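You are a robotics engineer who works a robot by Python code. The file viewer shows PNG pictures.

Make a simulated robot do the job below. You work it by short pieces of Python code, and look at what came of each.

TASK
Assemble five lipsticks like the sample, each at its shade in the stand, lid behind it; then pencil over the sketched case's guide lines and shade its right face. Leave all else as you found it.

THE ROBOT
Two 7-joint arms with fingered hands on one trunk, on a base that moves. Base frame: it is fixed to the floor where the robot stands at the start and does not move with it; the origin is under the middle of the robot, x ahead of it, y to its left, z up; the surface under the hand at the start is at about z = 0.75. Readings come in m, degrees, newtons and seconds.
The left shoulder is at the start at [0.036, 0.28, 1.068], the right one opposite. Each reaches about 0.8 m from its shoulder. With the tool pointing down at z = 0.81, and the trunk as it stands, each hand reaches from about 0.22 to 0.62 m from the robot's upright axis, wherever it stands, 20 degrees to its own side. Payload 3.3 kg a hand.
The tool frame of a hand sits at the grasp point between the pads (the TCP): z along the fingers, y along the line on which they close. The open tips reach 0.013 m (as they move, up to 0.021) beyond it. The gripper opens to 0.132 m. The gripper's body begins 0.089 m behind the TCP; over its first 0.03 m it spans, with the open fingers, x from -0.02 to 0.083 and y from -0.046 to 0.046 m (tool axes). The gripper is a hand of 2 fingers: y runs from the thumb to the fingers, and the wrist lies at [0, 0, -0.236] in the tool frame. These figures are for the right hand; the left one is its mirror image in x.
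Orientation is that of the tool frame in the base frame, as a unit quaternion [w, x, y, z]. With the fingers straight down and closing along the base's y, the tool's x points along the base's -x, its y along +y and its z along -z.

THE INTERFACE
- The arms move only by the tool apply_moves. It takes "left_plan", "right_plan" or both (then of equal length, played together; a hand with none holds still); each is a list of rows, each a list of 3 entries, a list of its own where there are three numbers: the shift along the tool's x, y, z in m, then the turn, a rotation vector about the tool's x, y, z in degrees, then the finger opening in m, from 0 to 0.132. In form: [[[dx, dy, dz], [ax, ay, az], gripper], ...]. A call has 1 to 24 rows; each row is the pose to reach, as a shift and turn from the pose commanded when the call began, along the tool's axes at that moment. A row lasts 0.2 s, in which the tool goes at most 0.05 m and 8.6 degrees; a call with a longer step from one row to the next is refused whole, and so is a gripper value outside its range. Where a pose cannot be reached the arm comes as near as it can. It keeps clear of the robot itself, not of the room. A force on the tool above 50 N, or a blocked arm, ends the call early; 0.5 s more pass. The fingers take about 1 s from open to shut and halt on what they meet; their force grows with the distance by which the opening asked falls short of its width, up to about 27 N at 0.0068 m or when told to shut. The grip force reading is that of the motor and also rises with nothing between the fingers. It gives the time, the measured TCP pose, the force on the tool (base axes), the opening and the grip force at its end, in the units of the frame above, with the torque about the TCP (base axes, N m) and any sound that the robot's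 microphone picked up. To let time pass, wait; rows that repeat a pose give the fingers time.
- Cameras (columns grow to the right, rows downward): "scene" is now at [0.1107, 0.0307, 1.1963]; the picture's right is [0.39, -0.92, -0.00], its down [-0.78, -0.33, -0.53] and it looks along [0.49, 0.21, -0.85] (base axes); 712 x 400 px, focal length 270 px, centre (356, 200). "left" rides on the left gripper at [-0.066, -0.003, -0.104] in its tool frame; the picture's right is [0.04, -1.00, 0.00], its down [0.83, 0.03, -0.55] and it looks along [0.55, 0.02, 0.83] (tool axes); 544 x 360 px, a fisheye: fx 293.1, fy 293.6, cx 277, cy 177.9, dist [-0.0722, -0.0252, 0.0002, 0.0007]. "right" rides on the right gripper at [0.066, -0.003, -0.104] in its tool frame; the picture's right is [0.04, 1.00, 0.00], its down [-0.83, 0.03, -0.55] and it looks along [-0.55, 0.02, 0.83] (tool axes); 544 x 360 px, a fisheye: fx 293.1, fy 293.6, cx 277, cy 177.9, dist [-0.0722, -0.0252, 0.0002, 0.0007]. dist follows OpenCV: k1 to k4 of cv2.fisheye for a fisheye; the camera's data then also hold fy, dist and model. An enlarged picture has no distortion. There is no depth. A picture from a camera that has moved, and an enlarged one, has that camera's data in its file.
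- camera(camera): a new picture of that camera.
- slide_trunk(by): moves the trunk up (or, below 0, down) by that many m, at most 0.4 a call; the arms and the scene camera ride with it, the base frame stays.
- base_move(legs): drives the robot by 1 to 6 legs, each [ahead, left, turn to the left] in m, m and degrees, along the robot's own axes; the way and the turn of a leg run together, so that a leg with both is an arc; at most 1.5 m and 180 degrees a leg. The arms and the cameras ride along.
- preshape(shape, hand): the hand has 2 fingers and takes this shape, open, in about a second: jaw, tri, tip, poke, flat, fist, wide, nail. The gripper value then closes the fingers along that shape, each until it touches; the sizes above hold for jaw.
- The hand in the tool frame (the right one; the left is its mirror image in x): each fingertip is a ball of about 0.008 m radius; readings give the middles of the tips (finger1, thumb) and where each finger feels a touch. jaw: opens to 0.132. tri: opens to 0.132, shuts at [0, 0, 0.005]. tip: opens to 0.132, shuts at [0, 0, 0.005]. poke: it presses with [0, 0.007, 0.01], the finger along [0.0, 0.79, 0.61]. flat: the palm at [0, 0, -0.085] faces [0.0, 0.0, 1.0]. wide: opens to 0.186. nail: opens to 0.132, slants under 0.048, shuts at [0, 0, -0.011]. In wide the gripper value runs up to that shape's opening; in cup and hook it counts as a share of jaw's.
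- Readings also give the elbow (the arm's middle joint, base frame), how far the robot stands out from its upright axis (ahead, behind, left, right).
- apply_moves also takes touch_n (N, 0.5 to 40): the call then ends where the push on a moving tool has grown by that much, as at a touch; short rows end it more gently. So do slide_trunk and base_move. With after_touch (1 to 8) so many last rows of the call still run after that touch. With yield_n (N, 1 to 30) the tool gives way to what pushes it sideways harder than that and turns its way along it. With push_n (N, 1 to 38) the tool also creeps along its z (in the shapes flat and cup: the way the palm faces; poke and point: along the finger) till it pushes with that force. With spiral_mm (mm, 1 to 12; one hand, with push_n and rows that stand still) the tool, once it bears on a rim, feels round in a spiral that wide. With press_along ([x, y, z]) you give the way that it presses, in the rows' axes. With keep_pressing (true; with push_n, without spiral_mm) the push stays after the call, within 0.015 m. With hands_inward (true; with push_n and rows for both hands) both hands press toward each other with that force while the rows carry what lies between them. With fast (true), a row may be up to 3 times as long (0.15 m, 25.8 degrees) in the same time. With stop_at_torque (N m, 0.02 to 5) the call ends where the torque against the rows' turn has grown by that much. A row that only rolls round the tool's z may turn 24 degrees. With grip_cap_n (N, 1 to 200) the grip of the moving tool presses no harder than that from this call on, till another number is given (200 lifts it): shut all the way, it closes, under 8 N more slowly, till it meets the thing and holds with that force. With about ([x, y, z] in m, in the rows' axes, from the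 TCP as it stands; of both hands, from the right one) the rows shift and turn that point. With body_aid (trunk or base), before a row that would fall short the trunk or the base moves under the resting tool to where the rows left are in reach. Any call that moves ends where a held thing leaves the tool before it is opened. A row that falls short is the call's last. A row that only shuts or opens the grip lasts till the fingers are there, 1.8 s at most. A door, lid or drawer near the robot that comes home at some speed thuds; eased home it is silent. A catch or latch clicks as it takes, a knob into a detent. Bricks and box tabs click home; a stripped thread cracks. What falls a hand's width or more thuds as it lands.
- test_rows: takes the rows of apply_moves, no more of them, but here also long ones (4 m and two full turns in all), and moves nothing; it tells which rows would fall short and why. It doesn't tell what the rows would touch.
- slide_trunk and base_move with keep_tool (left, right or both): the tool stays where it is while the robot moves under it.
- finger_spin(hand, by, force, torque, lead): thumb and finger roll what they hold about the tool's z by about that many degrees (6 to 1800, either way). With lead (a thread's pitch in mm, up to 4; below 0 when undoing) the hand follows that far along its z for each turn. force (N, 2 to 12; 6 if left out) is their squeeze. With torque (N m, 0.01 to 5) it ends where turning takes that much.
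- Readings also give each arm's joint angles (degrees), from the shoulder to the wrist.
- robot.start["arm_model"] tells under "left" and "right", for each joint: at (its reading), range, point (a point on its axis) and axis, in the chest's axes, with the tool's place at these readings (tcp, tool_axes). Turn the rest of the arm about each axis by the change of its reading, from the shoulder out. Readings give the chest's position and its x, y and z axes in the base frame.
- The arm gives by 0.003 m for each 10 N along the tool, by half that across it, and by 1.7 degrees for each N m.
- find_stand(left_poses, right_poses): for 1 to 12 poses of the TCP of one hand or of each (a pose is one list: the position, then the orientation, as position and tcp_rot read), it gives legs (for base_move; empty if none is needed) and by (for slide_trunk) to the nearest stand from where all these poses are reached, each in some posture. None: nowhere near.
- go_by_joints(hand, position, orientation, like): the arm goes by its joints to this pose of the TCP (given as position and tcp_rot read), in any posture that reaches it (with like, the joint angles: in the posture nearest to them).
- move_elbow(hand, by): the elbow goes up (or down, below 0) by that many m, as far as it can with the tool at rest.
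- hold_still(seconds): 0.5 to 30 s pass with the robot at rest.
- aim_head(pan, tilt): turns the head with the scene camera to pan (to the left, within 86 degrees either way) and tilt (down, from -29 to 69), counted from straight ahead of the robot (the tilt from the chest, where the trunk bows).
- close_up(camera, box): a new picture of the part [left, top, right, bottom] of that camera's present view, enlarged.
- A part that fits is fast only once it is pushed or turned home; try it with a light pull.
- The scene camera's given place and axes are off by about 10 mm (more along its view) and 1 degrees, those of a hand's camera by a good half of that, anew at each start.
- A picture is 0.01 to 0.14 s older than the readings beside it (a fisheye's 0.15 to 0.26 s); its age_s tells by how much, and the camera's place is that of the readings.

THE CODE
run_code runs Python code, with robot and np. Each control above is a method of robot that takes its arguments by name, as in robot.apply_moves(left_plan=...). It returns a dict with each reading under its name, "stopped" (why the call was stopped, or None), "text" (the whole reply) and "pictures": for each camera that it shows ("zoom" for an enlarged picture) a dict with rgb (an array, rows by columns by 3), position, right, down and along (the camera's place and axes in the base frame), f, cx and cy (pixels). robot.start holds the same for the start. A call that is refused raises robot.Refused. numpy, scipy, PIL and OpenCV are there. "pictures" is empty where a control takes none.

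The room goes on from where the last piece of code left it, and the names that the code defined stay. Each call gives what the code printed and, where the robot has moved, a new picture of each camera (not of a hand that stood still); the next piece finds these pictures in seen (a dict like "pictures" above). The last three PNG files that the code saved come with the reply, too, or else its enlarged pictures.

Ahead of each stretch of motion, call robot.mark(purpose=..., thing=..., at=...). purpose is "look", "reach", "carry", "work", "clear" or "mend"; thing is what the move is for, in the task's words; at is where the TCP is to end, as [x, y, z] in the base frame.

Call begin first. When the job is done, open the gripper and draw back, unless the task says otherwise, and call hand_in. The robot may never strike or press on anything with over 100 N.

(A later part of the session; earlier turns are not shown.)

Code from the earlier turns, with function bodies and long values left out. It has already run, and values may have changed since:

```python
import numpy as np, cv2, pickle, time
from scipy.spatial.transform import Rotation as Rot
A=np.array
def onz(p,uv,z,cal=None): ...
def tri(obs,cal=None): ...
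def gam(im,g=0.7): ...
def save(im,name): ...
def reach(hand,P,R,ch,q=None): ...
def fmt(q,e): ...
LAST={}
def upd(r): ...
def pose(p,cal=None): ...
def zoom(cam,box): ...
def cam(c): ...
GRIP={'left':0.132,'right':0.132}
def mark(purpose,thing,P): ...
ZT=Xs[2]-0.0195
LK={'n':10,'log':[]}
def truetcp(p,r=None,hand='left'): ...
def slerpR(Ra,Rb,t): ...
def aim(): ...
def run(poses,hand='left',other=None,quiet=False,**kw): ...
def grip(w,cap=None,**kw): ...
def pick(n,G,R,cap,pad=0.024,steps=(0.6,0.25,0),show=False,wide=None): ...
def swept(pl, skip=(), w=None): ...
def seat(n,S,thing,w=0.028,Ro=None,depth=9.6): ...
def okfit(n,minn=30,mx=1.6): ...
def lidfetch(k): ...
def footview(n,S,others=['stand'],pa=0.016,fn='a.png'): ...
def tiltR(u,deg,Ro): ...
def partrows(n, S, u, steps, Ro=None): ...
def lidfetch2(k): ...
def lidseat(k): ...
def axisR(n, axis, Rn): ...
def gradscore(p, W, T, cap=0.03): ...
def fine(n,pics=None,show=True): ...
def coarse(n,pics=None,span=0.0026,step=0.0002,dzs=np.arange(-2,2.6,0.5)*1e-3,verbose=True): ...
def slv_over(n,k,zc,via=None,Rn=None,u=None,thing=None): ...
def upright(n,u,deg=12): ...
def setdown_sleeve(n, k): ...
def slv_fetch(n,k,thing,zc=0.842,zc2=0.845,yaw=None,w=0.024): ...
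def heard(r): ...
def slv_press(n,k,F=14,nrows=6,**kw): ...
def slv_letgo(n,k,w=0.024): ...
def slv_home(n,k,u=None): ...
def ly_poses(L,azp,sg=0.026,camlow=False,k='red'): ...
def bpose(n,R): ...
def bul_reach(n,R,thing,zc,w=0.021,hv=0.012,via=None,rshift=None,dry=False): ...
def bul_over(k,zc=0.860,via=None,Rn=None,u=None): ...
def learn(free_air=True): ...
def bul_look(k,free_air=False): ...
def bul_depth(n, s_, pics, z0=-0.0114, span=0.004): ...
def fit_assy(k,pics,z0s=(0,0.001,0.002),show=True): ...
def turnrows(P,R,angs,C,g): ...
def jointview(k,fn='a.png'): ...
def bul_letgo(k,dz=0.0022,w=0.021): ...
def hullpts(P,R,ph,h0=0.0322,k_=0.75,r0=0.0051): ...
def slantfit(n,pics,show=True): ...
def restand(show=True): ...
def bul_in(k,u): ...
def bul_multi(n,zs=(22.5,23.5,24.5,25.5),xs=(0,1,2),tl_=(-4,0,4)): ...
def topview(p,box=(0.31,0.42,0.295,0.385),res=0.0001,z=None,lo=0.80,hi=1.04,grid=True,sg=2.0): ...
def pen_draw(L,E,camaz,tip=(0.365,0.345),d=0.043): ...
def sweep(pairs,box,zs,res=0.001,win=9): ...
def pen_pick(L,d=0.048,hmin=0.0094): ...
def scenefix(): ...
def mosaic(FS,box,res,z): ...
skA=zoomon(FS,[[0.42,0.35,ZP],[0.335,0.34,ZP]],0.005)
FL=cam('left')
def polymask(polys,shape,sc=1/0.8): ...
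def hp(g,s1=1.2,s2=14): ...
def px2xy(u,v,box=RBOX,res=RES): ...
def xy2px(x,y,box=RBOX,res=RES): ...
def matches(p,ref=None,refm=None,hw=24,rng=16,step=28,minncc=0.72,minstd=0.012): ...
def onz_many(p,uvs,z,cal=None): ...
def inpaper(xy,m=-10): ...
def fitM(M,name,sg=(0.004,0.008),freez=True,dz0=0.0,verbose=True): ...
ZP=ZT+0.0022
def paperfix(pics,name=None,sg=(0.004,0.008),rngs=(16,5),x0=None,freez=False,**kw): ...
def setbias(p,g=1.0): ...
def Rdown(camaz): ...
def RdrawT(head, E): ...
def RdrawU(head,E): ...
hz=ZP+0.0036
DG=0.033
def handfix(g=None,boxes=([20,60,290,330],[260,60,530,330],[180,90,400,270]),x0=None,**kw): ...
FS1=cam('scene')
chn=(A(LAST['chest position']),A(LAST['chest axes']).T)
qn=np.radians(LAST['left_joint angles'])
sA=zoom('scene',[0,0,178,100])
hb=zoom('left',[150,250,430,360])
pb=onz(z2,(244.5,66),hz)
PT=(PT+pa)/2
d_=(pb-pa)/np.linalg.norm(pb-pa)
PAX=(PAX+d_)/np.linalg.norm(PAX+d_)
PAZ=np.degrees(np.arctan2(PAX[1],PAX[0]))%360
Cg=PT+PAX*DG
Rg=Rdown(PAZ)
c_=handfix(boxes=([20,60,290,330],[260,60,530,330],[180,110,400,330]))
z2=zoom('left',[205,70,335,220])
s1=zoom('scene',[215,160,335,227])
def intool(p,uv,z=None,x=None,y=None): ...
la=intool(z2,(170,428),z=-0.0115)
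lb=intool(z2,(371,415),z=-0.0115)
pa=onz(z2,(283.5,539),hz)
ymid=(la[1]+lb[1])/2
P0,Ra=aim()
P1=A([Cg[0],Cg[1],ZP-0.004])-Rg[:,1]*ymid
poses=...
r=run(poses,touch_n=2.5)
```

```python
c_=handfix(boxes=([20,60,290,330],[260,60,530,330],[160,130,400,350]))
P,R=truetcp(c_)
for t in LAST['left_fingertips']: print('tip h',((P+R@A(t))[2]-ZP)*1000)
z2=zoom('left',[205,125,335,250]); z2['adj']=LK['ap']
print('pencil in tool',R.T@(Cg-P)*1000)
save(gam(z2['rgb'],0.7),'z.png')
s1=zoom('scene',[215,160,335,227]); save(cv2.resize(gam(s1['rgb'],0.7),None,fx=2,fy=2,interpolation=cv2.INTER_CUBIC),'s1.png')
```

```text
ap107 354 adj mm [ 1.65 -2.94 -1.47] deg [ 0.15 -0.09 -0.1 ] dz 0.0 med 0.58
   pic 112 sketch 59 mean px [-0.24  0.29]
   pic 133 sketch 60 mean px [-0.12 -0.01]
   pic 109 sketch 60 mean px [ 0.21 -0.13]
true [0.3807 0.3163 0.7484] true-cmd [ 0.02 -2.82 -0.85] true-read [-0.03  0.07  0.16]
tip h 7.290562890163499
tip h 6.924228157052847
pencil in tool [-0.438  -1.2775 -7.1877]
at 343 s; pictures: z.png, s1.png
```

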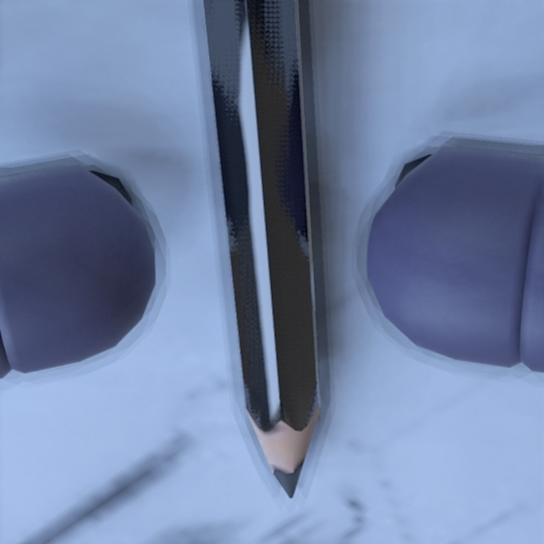

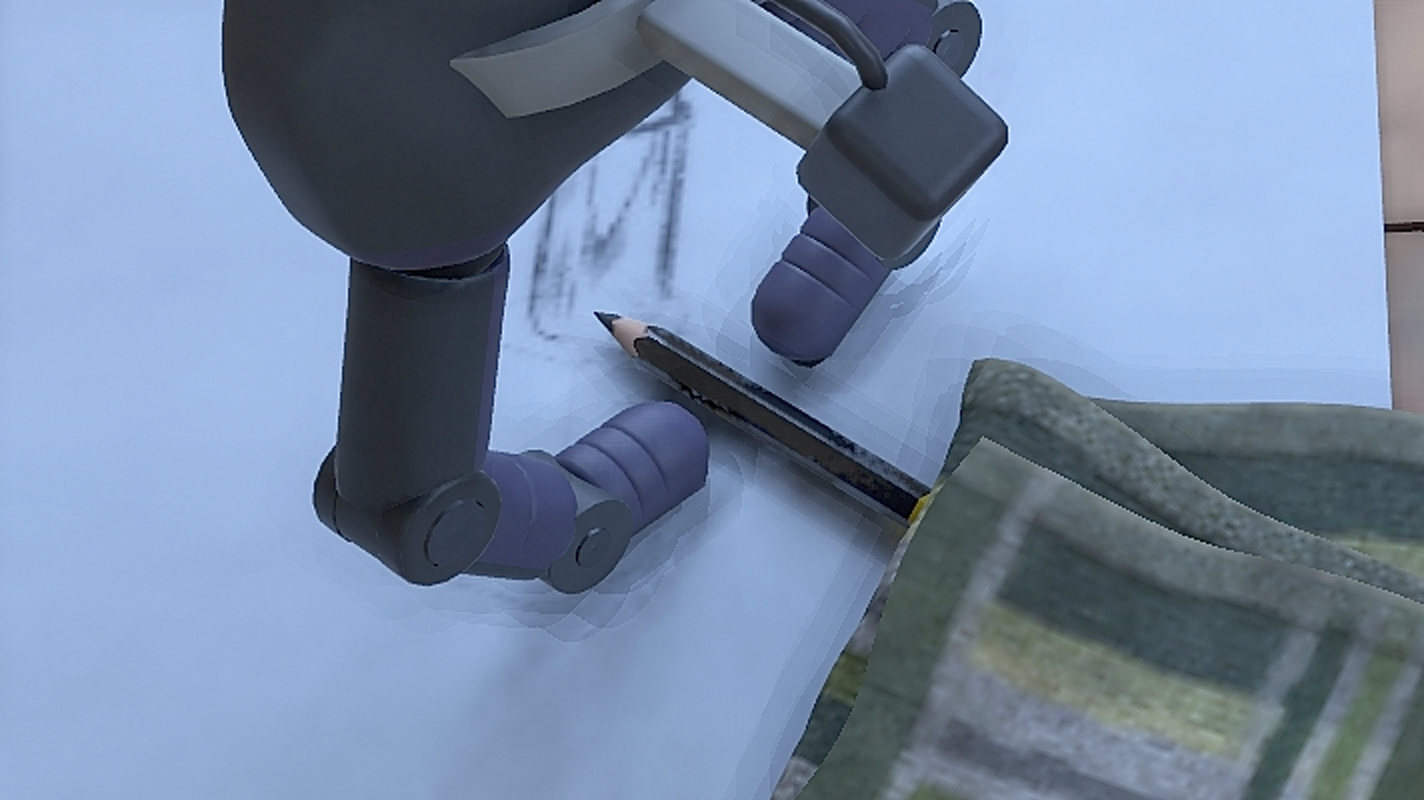

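```python
setbias(c_,0.5)
P0,Ra=aim(); P1=P0-Ra[:,1]*0.0007
mark('reach','pencil',P1-A([0,0,0.001]))
r=run([(P1,Ra,0.018)]*4+[(P1,Ra,0.0)]*3,push_n=3.0,grip_cap_n=5)
print({k:v for k,v in r.items() if k.startswith('left')})
z2=zoom('left',[205,125,335,250]); save(gam(z2['rgb'],0.7),'z.png')
s1=zoom('scene',[215,160,335,227]); save(cv2.resize(gam(s1['rgb'],0.7),None,fx=2,fy=2,interpolation=cv2.INTER_CUBIC),'s1.png')
```

```text
true-cmd [ 0.02 -2.82 -0.85] [ 0.14  0.23 -0.02]
t 344.7 P [0.3797 0.3157 0.7474] F [1.7, -0.4, 1.5] mean [0.29, -0.19, 2.59] w 0.0046 gf 1.4 touch 2 | stopped: None []
{'left_position': [0.3804, 0.3183, 0.7492], 'left_tcp_rot': [0.002, 0.855, 0.518, -0.002], 'left_contact_force': [1.7, -0.4, 1.5], 'left_mean force': [0.29, -0.19, 2.59], 'left_ft_torque': [0.0, 0.01, -0.06], 'left_gripper_width': 0.0046, 'left_gripper_force': 1.4, 'left_shape': 'nail', 'left_fingertips': [[0.0005, 0.0047, -0.0109], [0.0004, -0.0172, -0.0113]], 'left_touch': [[0.0004, 0.002, -0.0065], [0.0001, -0.009, -0.0097]], 'left_joint angles': [117.4, 46.6, -123.1, 127.8, -67.6, 2.5, 155.5], 'left_elbow': [0.3506, 0.5067, 1.1333], "left joints allow a turn about the tool's z of": [330.0, -10.0]}
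at 345 s; pictures: scene, left, z.png, s1.png
```

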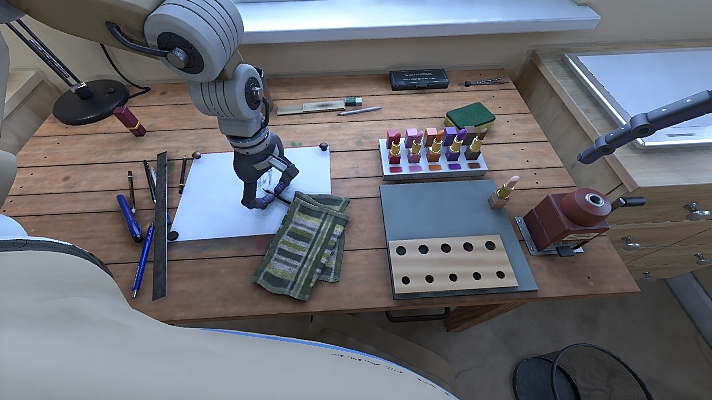

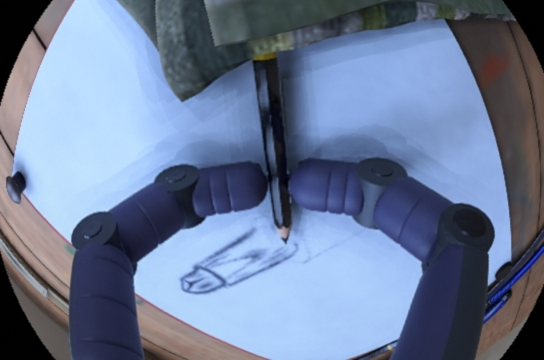

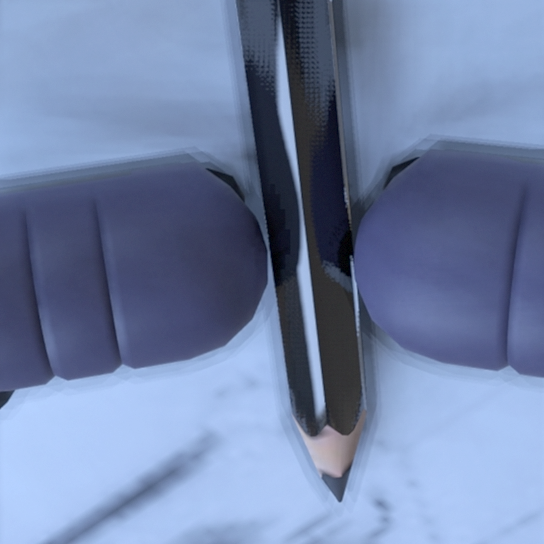

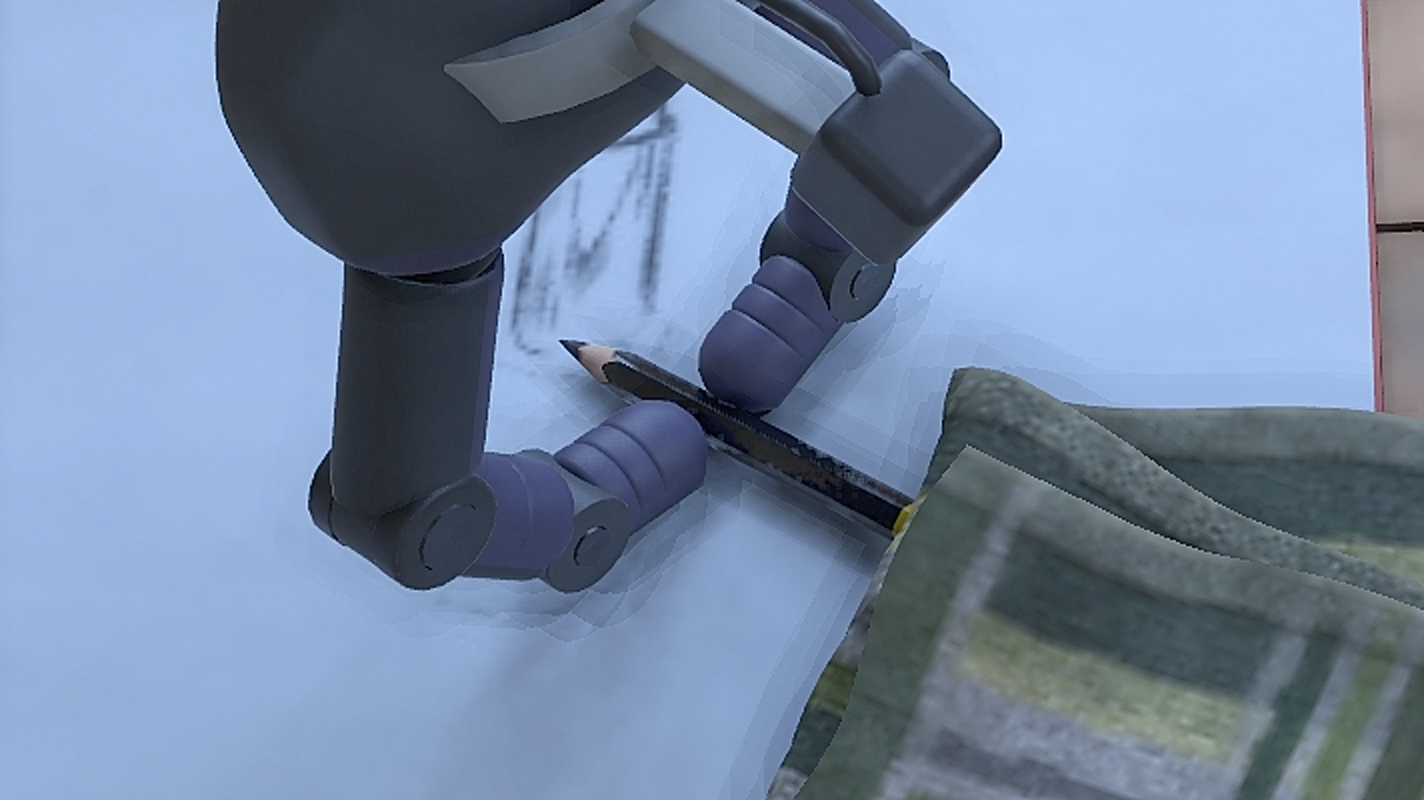

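```python
r=upd(robot.hold_still(seconds=0.5))
print({k:v for k,v in r.items() if k.startswith('left')})
z2=zoom('left',[205,125,335,250]); z2['adj']=LK['ap']; 
s1=zoom('scene',[215,160,335,227]); s1['adj']=LK['as']
save(np.hstack([gam(z2['rgb'],0.55),cv2.resize(gam(s1['rgb'][140:276,270:406],0.55),None,fx=4,fy=4,interpolation=cv2.INTER_CUBIC)]),'z.png')
s3=zoom('scene',[160,135,350,242]); save(cv2.resize(gam(s3['rgb'],0.8),None,fx=2,fy=2,interpolation=cv2.INTER_CUBIC),'s3.png')
```

```text
{'left_position': [0.3798, 0.3185, 0.7499], 'left_tcp_rot': [0.002, 0.855, 0.518, -0.001], 'left_contact_force': [-1.4, 0.2, 1.8], 'left_mean force': [-0.16, -0.14, 3.28], 'left_ft_torque': [0.01, 0.0, -0.01], 'left_gripper_width': 0.0011, 'left_gripper_force': 4.8, 'left_shape': 'nail', 'left_fingertips': [[0.0002, 0.0037, -0.0106], [0.0001, -0.0149, -0.0115]], 'left_touch': [[0.0006, -0.0025, -0.0082], [0.0002, -0.0082, -0.0085]], 'left_joint angles': [117.5, 46.6, -123.1, 127.9, -67.6, 2.6, 155.5], 'left_elbow': [0.3506, 0.5067, 1.1333]}
at 345 s; pictures: scene, left, z.png, s3.png
```

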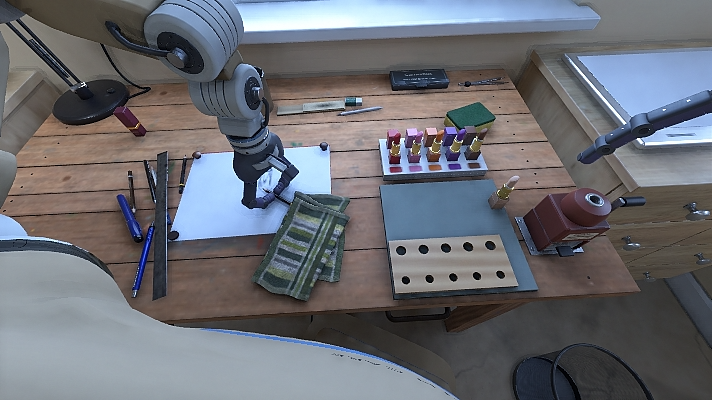

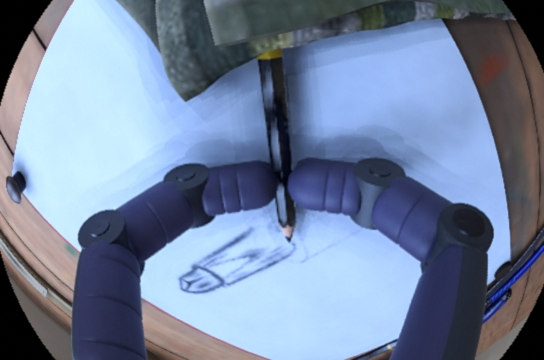

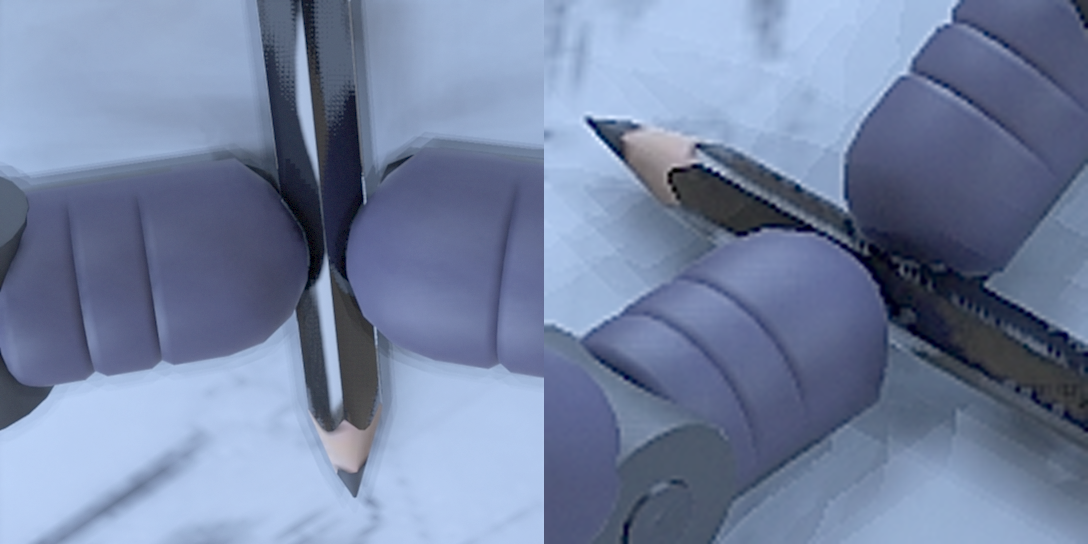

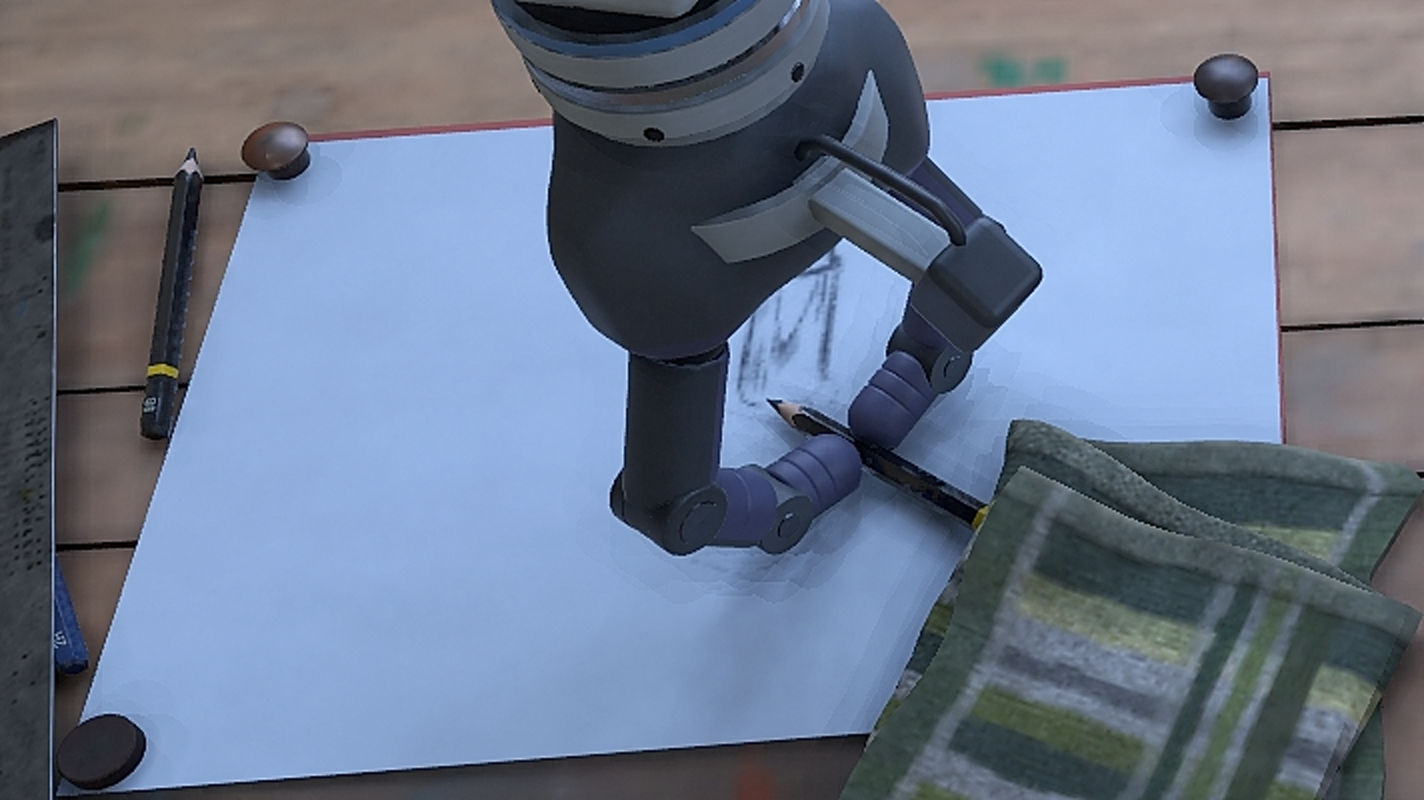

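```python
P0,Ra=aim(); dirv=-A([PAX[0],PAX[1],0])
poses=[(P0+dirv*s_/1000+A([0,0,z_/1000]),Ra,0.0) for s_,z_ in [(0,2.5),(1.5,4.5),(6,5.2),(12,5.6),(18,6),(24,6.8),(28,9),(30,14),(30,20),(30,24),(30,24),(30,24)]]
mark('carry','pencil',poses[-1][0])
r=run(poses)
print({k:v for k,v in r.items() if k.startswith('left')})
z2=zoom('left',[190,10,350,270]); z2['adj']=LK['ap']; z3=zoom('left',[215,135,335,255]); z3['adj']=LK['ap']
save(np.hstack([gam(z2['rgb'],0.7),gam(z3['rgb'],0.6)]),'z.png')
s1=zoom('scene',[205,150,335,223]); save(cv2.resize(gam(s1['rgb'],0.7),None,fx=2,fy=2,interpolation=cv2.INTER_CUBIC),'s1.png')
```

```text
t 347.7 P [0.3936 0.3423 0.7714] F [-0.4, 0.7, 0.2] mean [0.21, 0.16, 0.07] w 0.0005 gf 4.2 touch 2 | stopped: None []
{'left_position': [0.3946, 0.3456, 0.7716], 'left_tcp_rot': [0.003, 0.856, 0.518, -0.002], 'left_contact_force': [-0.4, 0.7, 0.2], 'left_mean force': [0.21, 0.16, 0.07], 'left_ft_torque': [-0.01, 0.03, 0.01], 'left_gripper_width': 0.0005, 'left_gripper_force': 4.2, 'left_shape': 'nail', 'left_fingertips': [[0.0002, 0.0037, -0.0106], [-0.0006, -0.0145, -0.0127]], 'left_touch': [[0.0004, -0.0016, -0.0088], [0.0006, -0.008, -0.0091]], 'left_joint angles': [122.0, 52.3, -122.8, 126.3, -71.5, 6.9, 148.7], 'left_elbow': [0.3328, 0.5332, 1.1365], "left joints allow a turn about the tool's z of": [320.0, -20.0]}
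at 348 s; pictures: scene, left, z.png, s1.png
```

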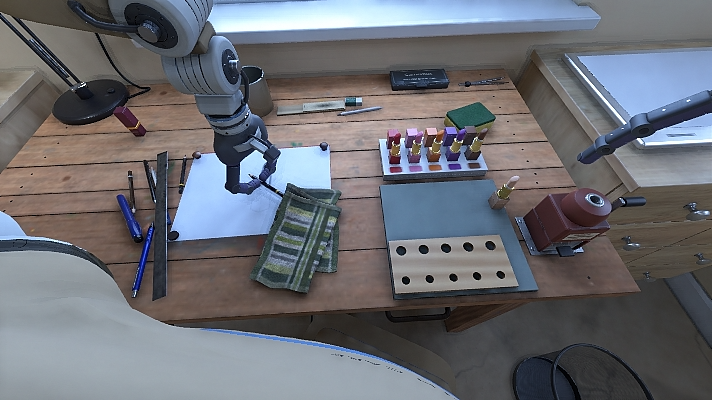

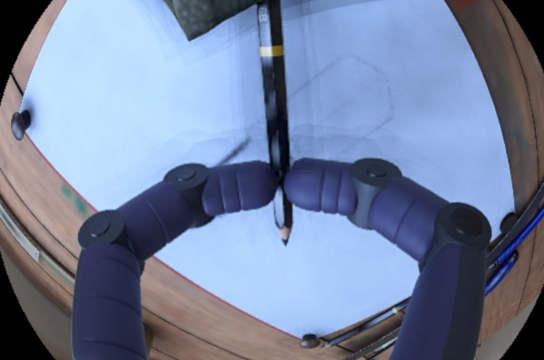

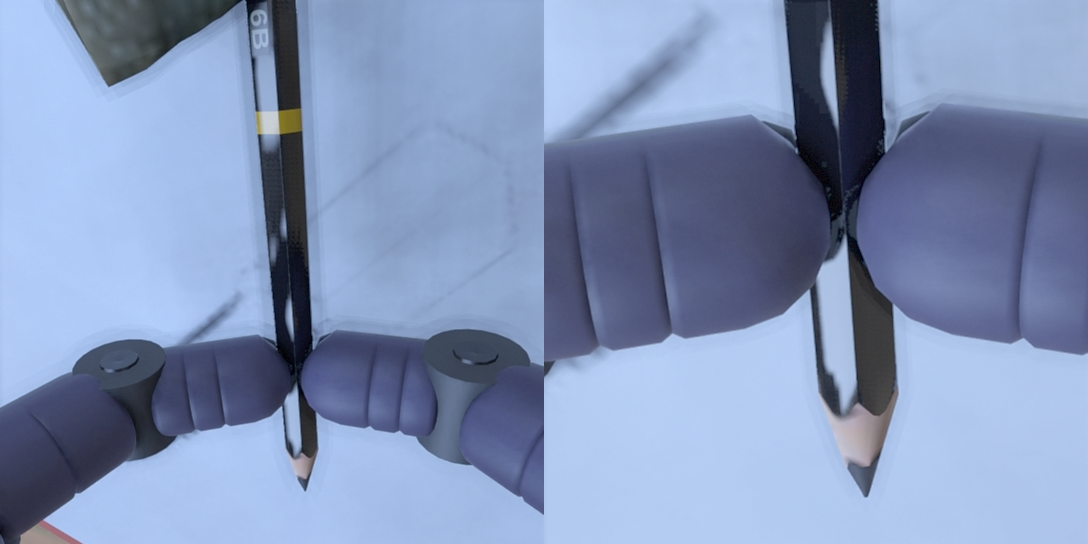

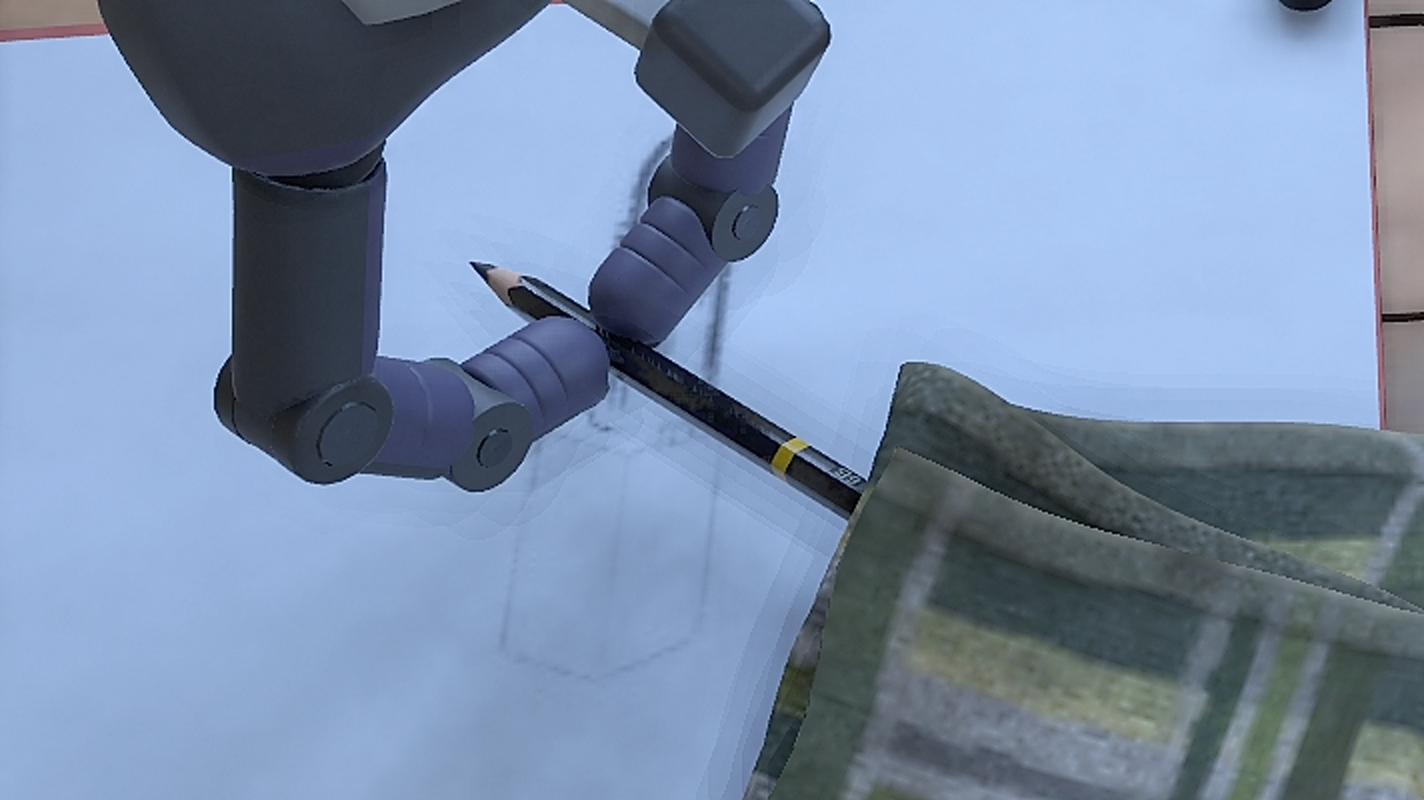

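```python
FS2=cam('scene')
print(pose(FS1)[0],pose(FS2)[0])
a=FS1['rgb'][175:310,240:365]; b=FS2['rgb'][175:310,240:365]
sc=zoom('scene',[200,172,400,312]); 
save(np.hstack([cv2.resize(gam(a,0.8),None,fx=6,fy=6,interpolation=cv2.INTER_CUBIC),cv2.resize(gam(b,0.8),None,fx=6,fy=6,interpolation=cv2.INTER_CUBIC)]),'cl.png')
s1['adj']=LK['as']
z4=zoom('left',[150,0,330,90]); z4['adj']=LK['ap']
print('tip',tri([(z3,(866-544,497)),(s1,(470/2,263/2))]))
print('band',tri([(z2,(279,122)),(s1,(790/2,455/2))]))
print('cloth corner',tri([(z2,(109,86)),(s1,(905/2,364/2))]))
print(truetcp(z2)[0],ZP)
save(gam(z4['rgb'],0.6),'z4.png')
s4=zoom('scene',[245,170,363,236]); save(cv2.resize(gam(s4['rgb'],0.6),None,fx=2,fy=2,interpolation=cv2.INTER_CUBIC),'s4.png')
```

```text
[0.0981 0.122  1.194 ] [0.0981 0.1222 1.194 ]
tip (array([0.4043, 0.3765, 0.7786]), [0.52, 0.52])
band (array([0.371 , 0.3086, 0.7754]), [0.01, 0.01])
cloth corner (array([0.389 , 0.2921, 0.7797]), [0.3, 0.3])
[0.3949 0.3449 0.7699] 0.7519468081742375
at 348 s; pictures: cl.png, z4.png, s4.png
```

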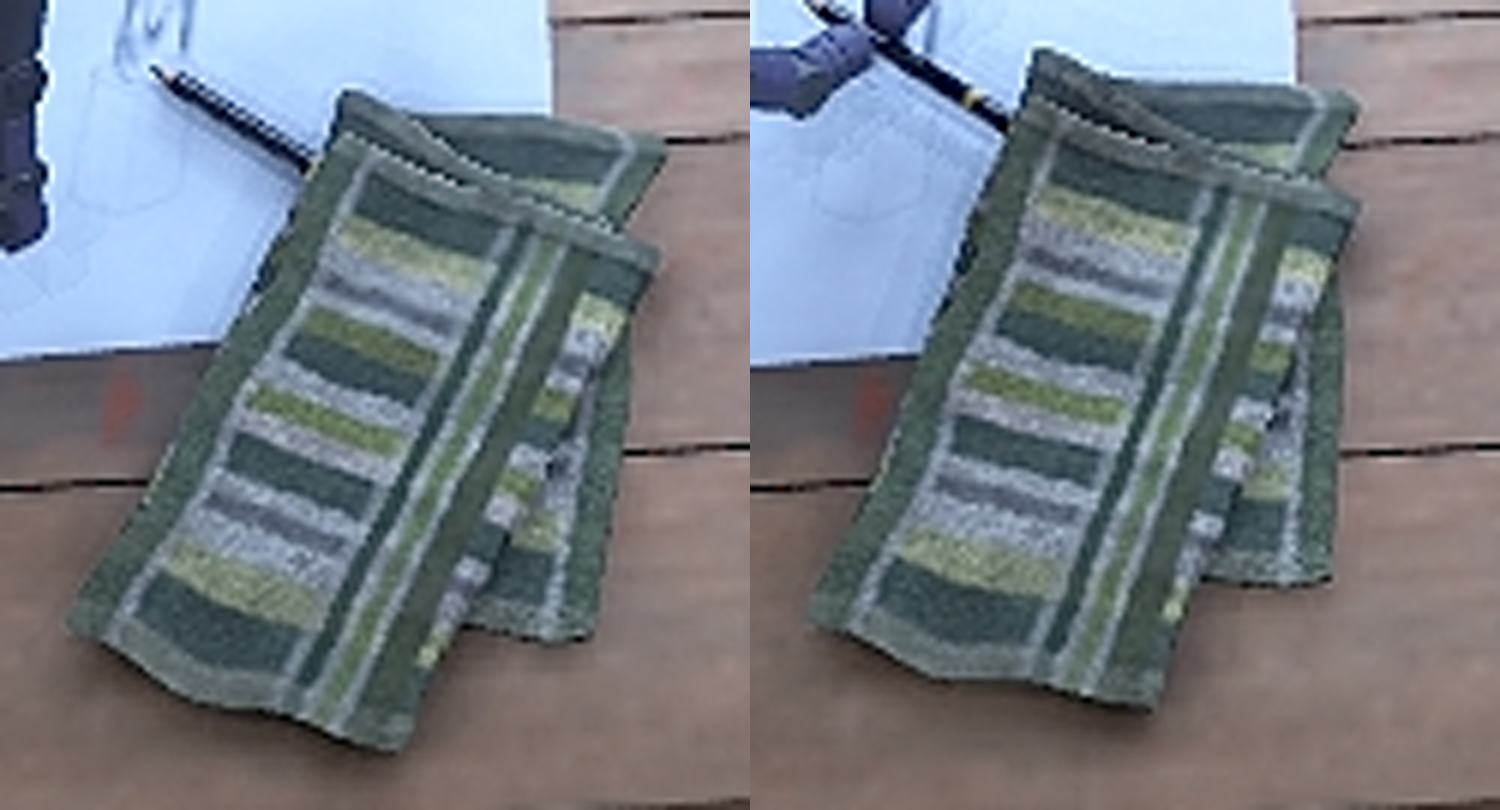

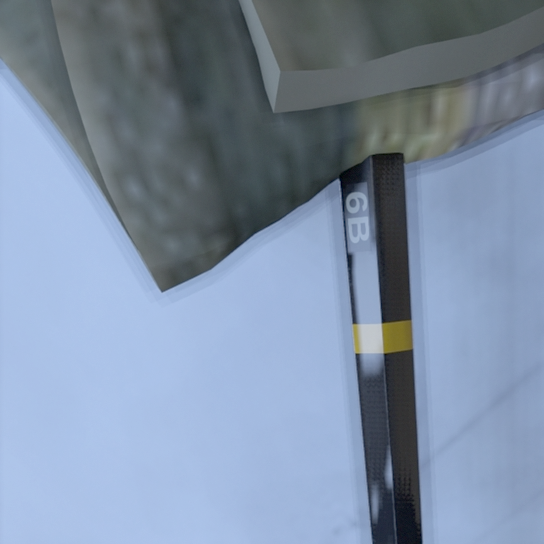

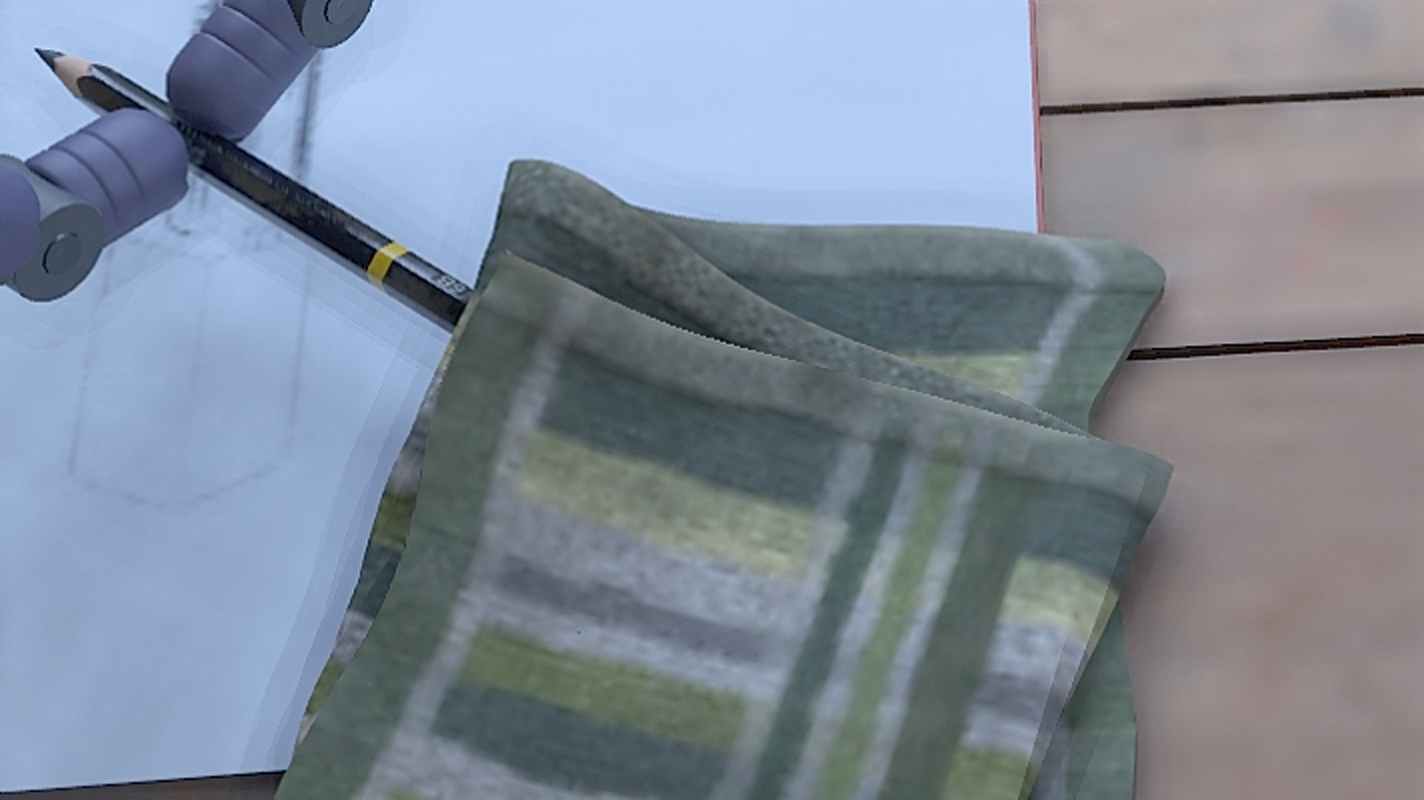

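```python
P0,Ra=aim(); GN=A([0,-0.005,-0.0075])   # pencil axis in the nail pinch
Cn=P0+Ra@GN
def Ry(d): return Rot.from_rotvec([0,np.radians(d),0]).as_matrix()
poses=[]
for s_,z_,t_ in [(0,-2,1),(0,-6,3),(0.5,-10,4.5),(2,-12,5),(6,-12,5),(11,-11.5,5),(15,-10,4),(17,-6,2),(18,-2,0),(18,0,0),(18,0,0),(18,0,0)]:
    R=Ra@Ry(t_); poses.append((Cn+dirv*s_/1000+A([0,0,z_/1000])-R@GN,R,0.0))
mark('carry','pencil',poses[-1][0])
r=run(poses)
print({k:v for k,v in r.items() if k.startswith('left')})
z2=zoom('left',[170,0,370,270]); z2['adj']=LK['ap']; z3=zoom('left',[215,135,335,255]); z3['adj']=LK['ap']
save(np.hstack([gam(z2['rgb'],0.7),gam(z3['rgb'],0.6)]),'z.png')
s1=zoom('scene',[205,150,335,223]); save(cv2.resize(gam(s1['rgb'],0.7),None,fx=2,fy=2,interpolation=cv2.INTER_CUBIC),'s1.png')
```

```text
t 350.5 P [0.402  0.3582 0.7714] F [0.4, 0.1, 0.0] mean [-0.09, 0.12, -0.06] w 0.0005 gf 4.9 touch 2 | stopped: None []
{'left_position': [0.4038, 0.3609, 0.7726], 'left_tcp_rot': [0.003, 0.856, 0.517, -0.003], 'left_contact_force': [0.4, 0.1, 0.0], 'left_mean force': [-0.09, 0.12, -0.06], 'left_ft_torque': [0.02, -0.02, -0.01], 'left_gripper_width': 0.0005, 'left_gripper_force': 4.9, 'left_shape': 'nail', 'left_fingertips': [[0.0002, 0.0037, -0.0106], [-0.0001, -0.0142, -0.0122]], 'left_touch': [[0.0003, -0.002, -0.008], [-0.0004, -0.0091, -0.0092]], 'left_joint angles': [122.4, 55.1, -123.1, 123.9, -72.8, 7.4, 143.6], 'left_elbow': [0.3276, 0.5424, 1.1343], "left joints allow a turn about the tool's z of": [310.0, -30.0]}
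at 351 s; pictures: scene, left, z.png, s1.png
```

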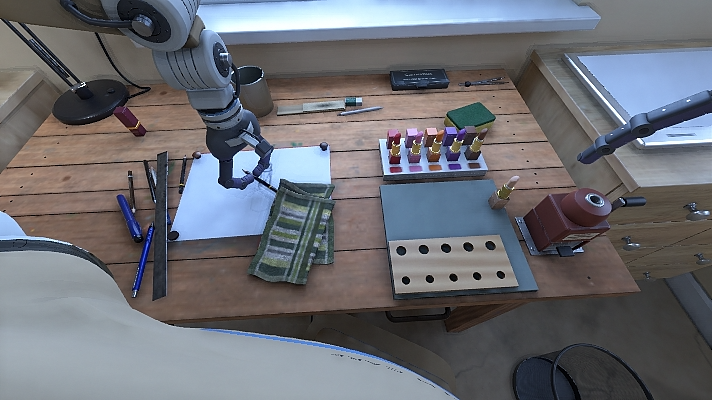

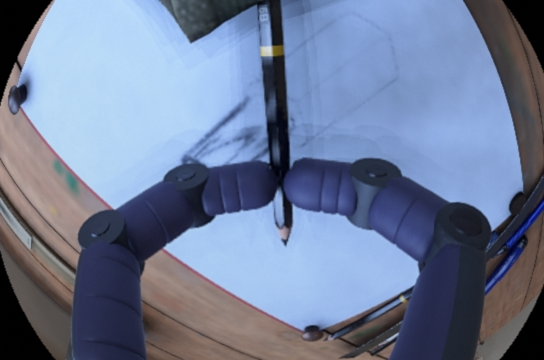

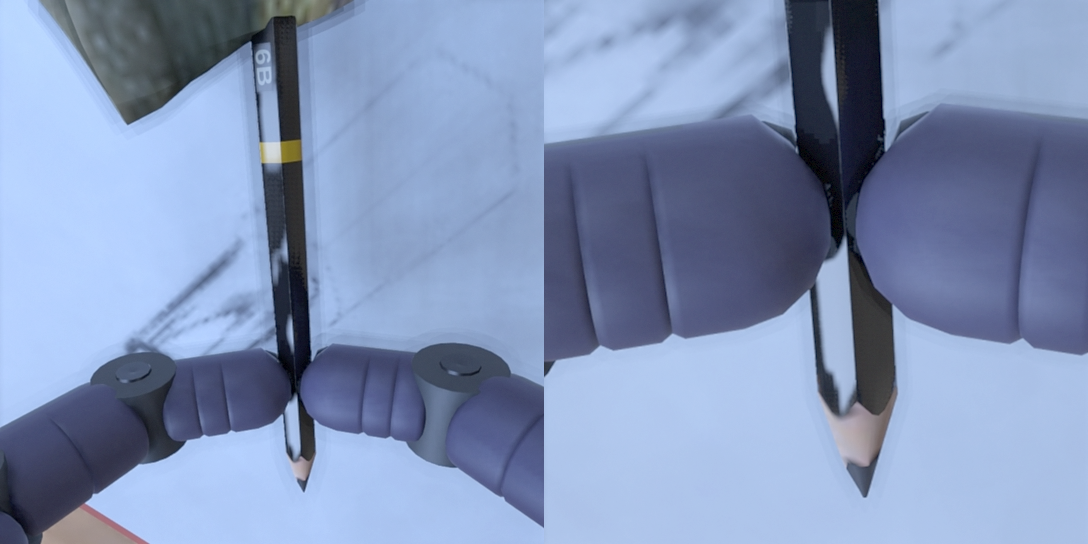

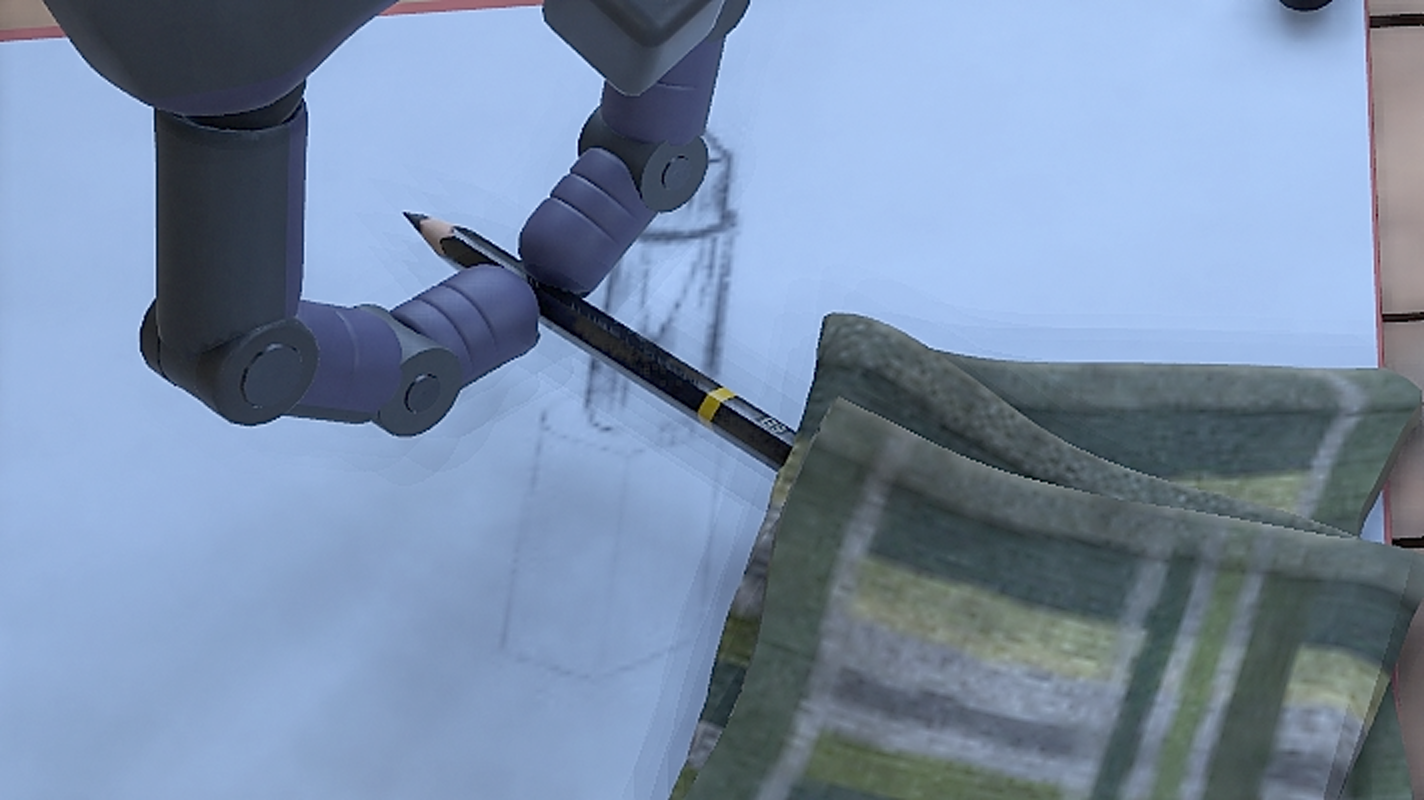

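```python
s1['adj']=LK['as']
cn=tri([(z2,(129,123)),(s1,(825/2,315/2))])[0]
co=tri([(FL,(334,227.5)),(skA,(559,174))]); print('corner now',cn,'orig',co, (cn-co[0])*1000)
FS3=cam('scene')
for nm_,uvo,uvn in (('near-left',(252,279),(248,273)),('near-right',(306,300),(304,285)),('far-right',(351,201),(335,184))):
    print(nm_,((onz(FS3,uvn,ZT+0.006)-onz(FS1,uvo,ZT+0.006))*1000).round(1))
def q2R(q): return Rot.from_quat([q[1],q[2],q[3],q[0]]).as_matrix()
RC={'P':A(LAST['right_position']),'R':q2R(LAST['right_tcp_rot'])}
def rrows(poses,C=None):
    C=RC if C is None else C
    return [[[float(v) for v in C['R'].T@(P-C['P'])],[float(v) for v in np.degrees(Rot.from_matrix(C['R'].T@R).as_rotvec())],float(g)] for P,R,g in poses]
def RrightLean(az,L):   # right hand: camera (+x) and wrist toward az
    a=np.radians(az); l_=np.radians(L); hh=A([np.cos(a),np.sin(a),0]); z=-hh*np.sin(l_)-A([0,0,1.])*np.cos(l_); x=hh*np.cos(l_)-A([0,0,1.])*np.sin(l_); return np.c_[x,np.cross(z,x),z]
PRESS=A([0.333,0.222,ZT+0.011]); Rr=RrightLean(240,24)
Pr=PRESS+A([0,0,0.008+0.016])-Rr@A([0,0,0.005])
def smooth(t): return t*t*(3-2*t)
n=17; rp=[]
for i in range(1,n+1):
    t=smooth(i/n); mid=A([0.30,0.16,0.93]); P=(1-t)**2*RC['P']+2*t*(1-t)*mid+t*t*Pr
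    rp.append((P,slerpR(RC['R'],Rr,t),0.132+(0.016-0.132)*min(1,i/9)))
print([round(float(np.linalg.norm(a[0]-b[0])),3) for a,b in zip(rp,rp[1:])], np.degrees(Rot.from_matrix(RC['R'].T@Rr).magnitude()))
print([p[0].round(3).tolist() for p in rp[::2]])
t_=robot.test_rows(right_plan=rrows(rp)); print(t_['text'])
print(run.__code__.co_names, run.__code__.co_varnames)
```

```text
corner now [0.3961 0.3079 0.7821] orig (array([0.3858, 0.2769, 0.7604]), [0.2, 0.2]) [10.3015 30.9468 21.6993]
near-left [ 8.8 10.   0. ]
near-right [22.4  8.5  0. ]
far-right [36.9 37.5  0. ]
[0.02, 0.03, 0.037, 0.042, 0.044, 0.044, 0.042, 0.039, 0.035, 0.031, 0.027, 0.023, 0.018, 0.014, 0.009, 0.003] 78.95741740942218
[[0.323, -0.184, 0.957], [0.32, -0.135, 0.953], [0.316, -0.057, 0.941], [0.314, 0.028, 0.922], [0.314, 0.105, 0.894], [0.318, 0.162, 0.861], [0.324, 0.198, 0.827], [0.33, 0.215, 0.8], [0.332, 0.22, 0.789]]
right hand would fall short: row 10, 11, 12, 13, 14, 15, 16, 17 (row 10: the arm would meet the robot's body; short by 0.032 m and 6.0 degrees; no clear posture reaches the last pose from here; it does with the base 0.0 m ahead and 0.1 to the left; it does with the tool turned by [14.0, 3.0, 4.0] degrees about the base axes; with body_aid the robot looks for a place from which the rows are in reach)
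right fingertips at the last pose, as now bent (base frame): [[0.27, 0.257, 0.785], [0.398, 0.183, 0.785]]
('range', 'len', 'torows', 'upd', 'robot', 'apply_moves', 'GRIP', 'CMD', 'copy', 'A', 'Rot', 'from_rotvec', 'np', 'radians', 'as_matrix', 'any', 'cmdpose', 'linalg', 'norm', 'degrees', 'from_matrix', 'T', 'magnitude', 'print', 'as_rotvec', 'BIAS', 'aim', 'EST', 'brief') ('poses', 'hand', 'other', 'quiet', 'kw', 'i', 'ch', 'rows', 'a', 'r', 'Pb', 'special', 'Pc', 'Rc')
at 351 s; pictures: scene
```

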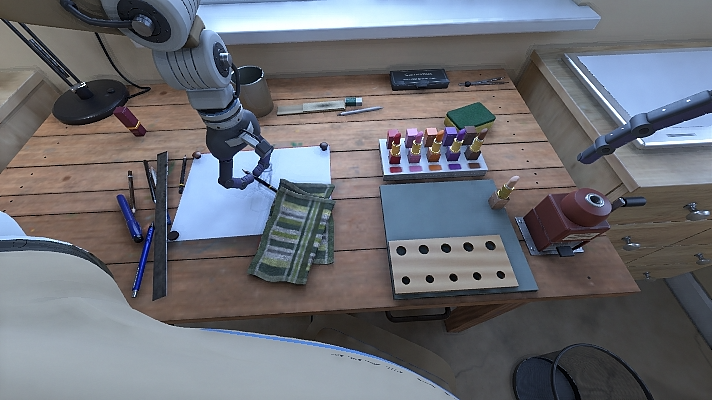

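```python
def rpath(Pr,Rr,n=17,mid=(0.33,0.14,0.93),g=0.016):
    rp=[]
    for i in range(1,n+1):
        t=smooth(i/n); P=(1-t)**2*RC['P']+2*t*(1-t)*A(mid)+t*t*Pr
        rp.append((P,slerpR(RC['R'],Rr,t),0.132+(g-0.132)*min(1,i/9)))
    return rp
for az,L in ((265,25),(280,25),(300,25),(265,35),(280,35),(300,35)):
    Rr=RrightLean(az,L); Pr=PRESS+A([0,0,0.008+0.0])-Rr@A([0,0,0.005])
    print(az,L,robot.test_rows(right_plan=rrows(rpath(Pr,Rr,20)))['text'].split('\n')[0][:230])
```

```text
265 25 right hand would fall short: row 13, 14, 15, 16, 17, 18, 19, 20 (row 13: the arm would meet the robot's body; short by 0.018 m and 5.0 degrees; no clear posture reaches the last pose from here; it does with the base 0.071 m ahead 
280 25 right hand would fall short: row 13, 14, 15, 16, 17, 18, 19, 20 (row 13: the arm would meet the robot's body; short by 0.009 m and 3.0 degrees; no clear posture reaches the last pose from here; it does with the base 0.071 m ahead 
300 25 right hand would fall short: row 13, 14, 15, 16, 17, 18, 19, 20 (row 13: the arm would meet the robot's body; short by 0.021 m and 7.0 degrees; no clear posture reaches the last pose from here; it does with the base 0.071 m ahead 
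265 35 every row is in reach
280 35 right hand would fall short: row 18, 19, 20 (row 18: the arm would meet the robot's body; short by 0.011 m and 4.0 degrees; the last pose is in reach with the trunk moved by -0.2 m; with body_aid the robot looks for a place from w
300 35 right hand would fall short: row 15, 16, 17, 18, 19, 20 (row 15: the arm would meet the robot's body; short by 0.015 m and 5.0 degrees; no clear posture reaches the last pose from here; it does with the base 0.071 m ahead and 0.07
at 351 s; pictures: scene
```

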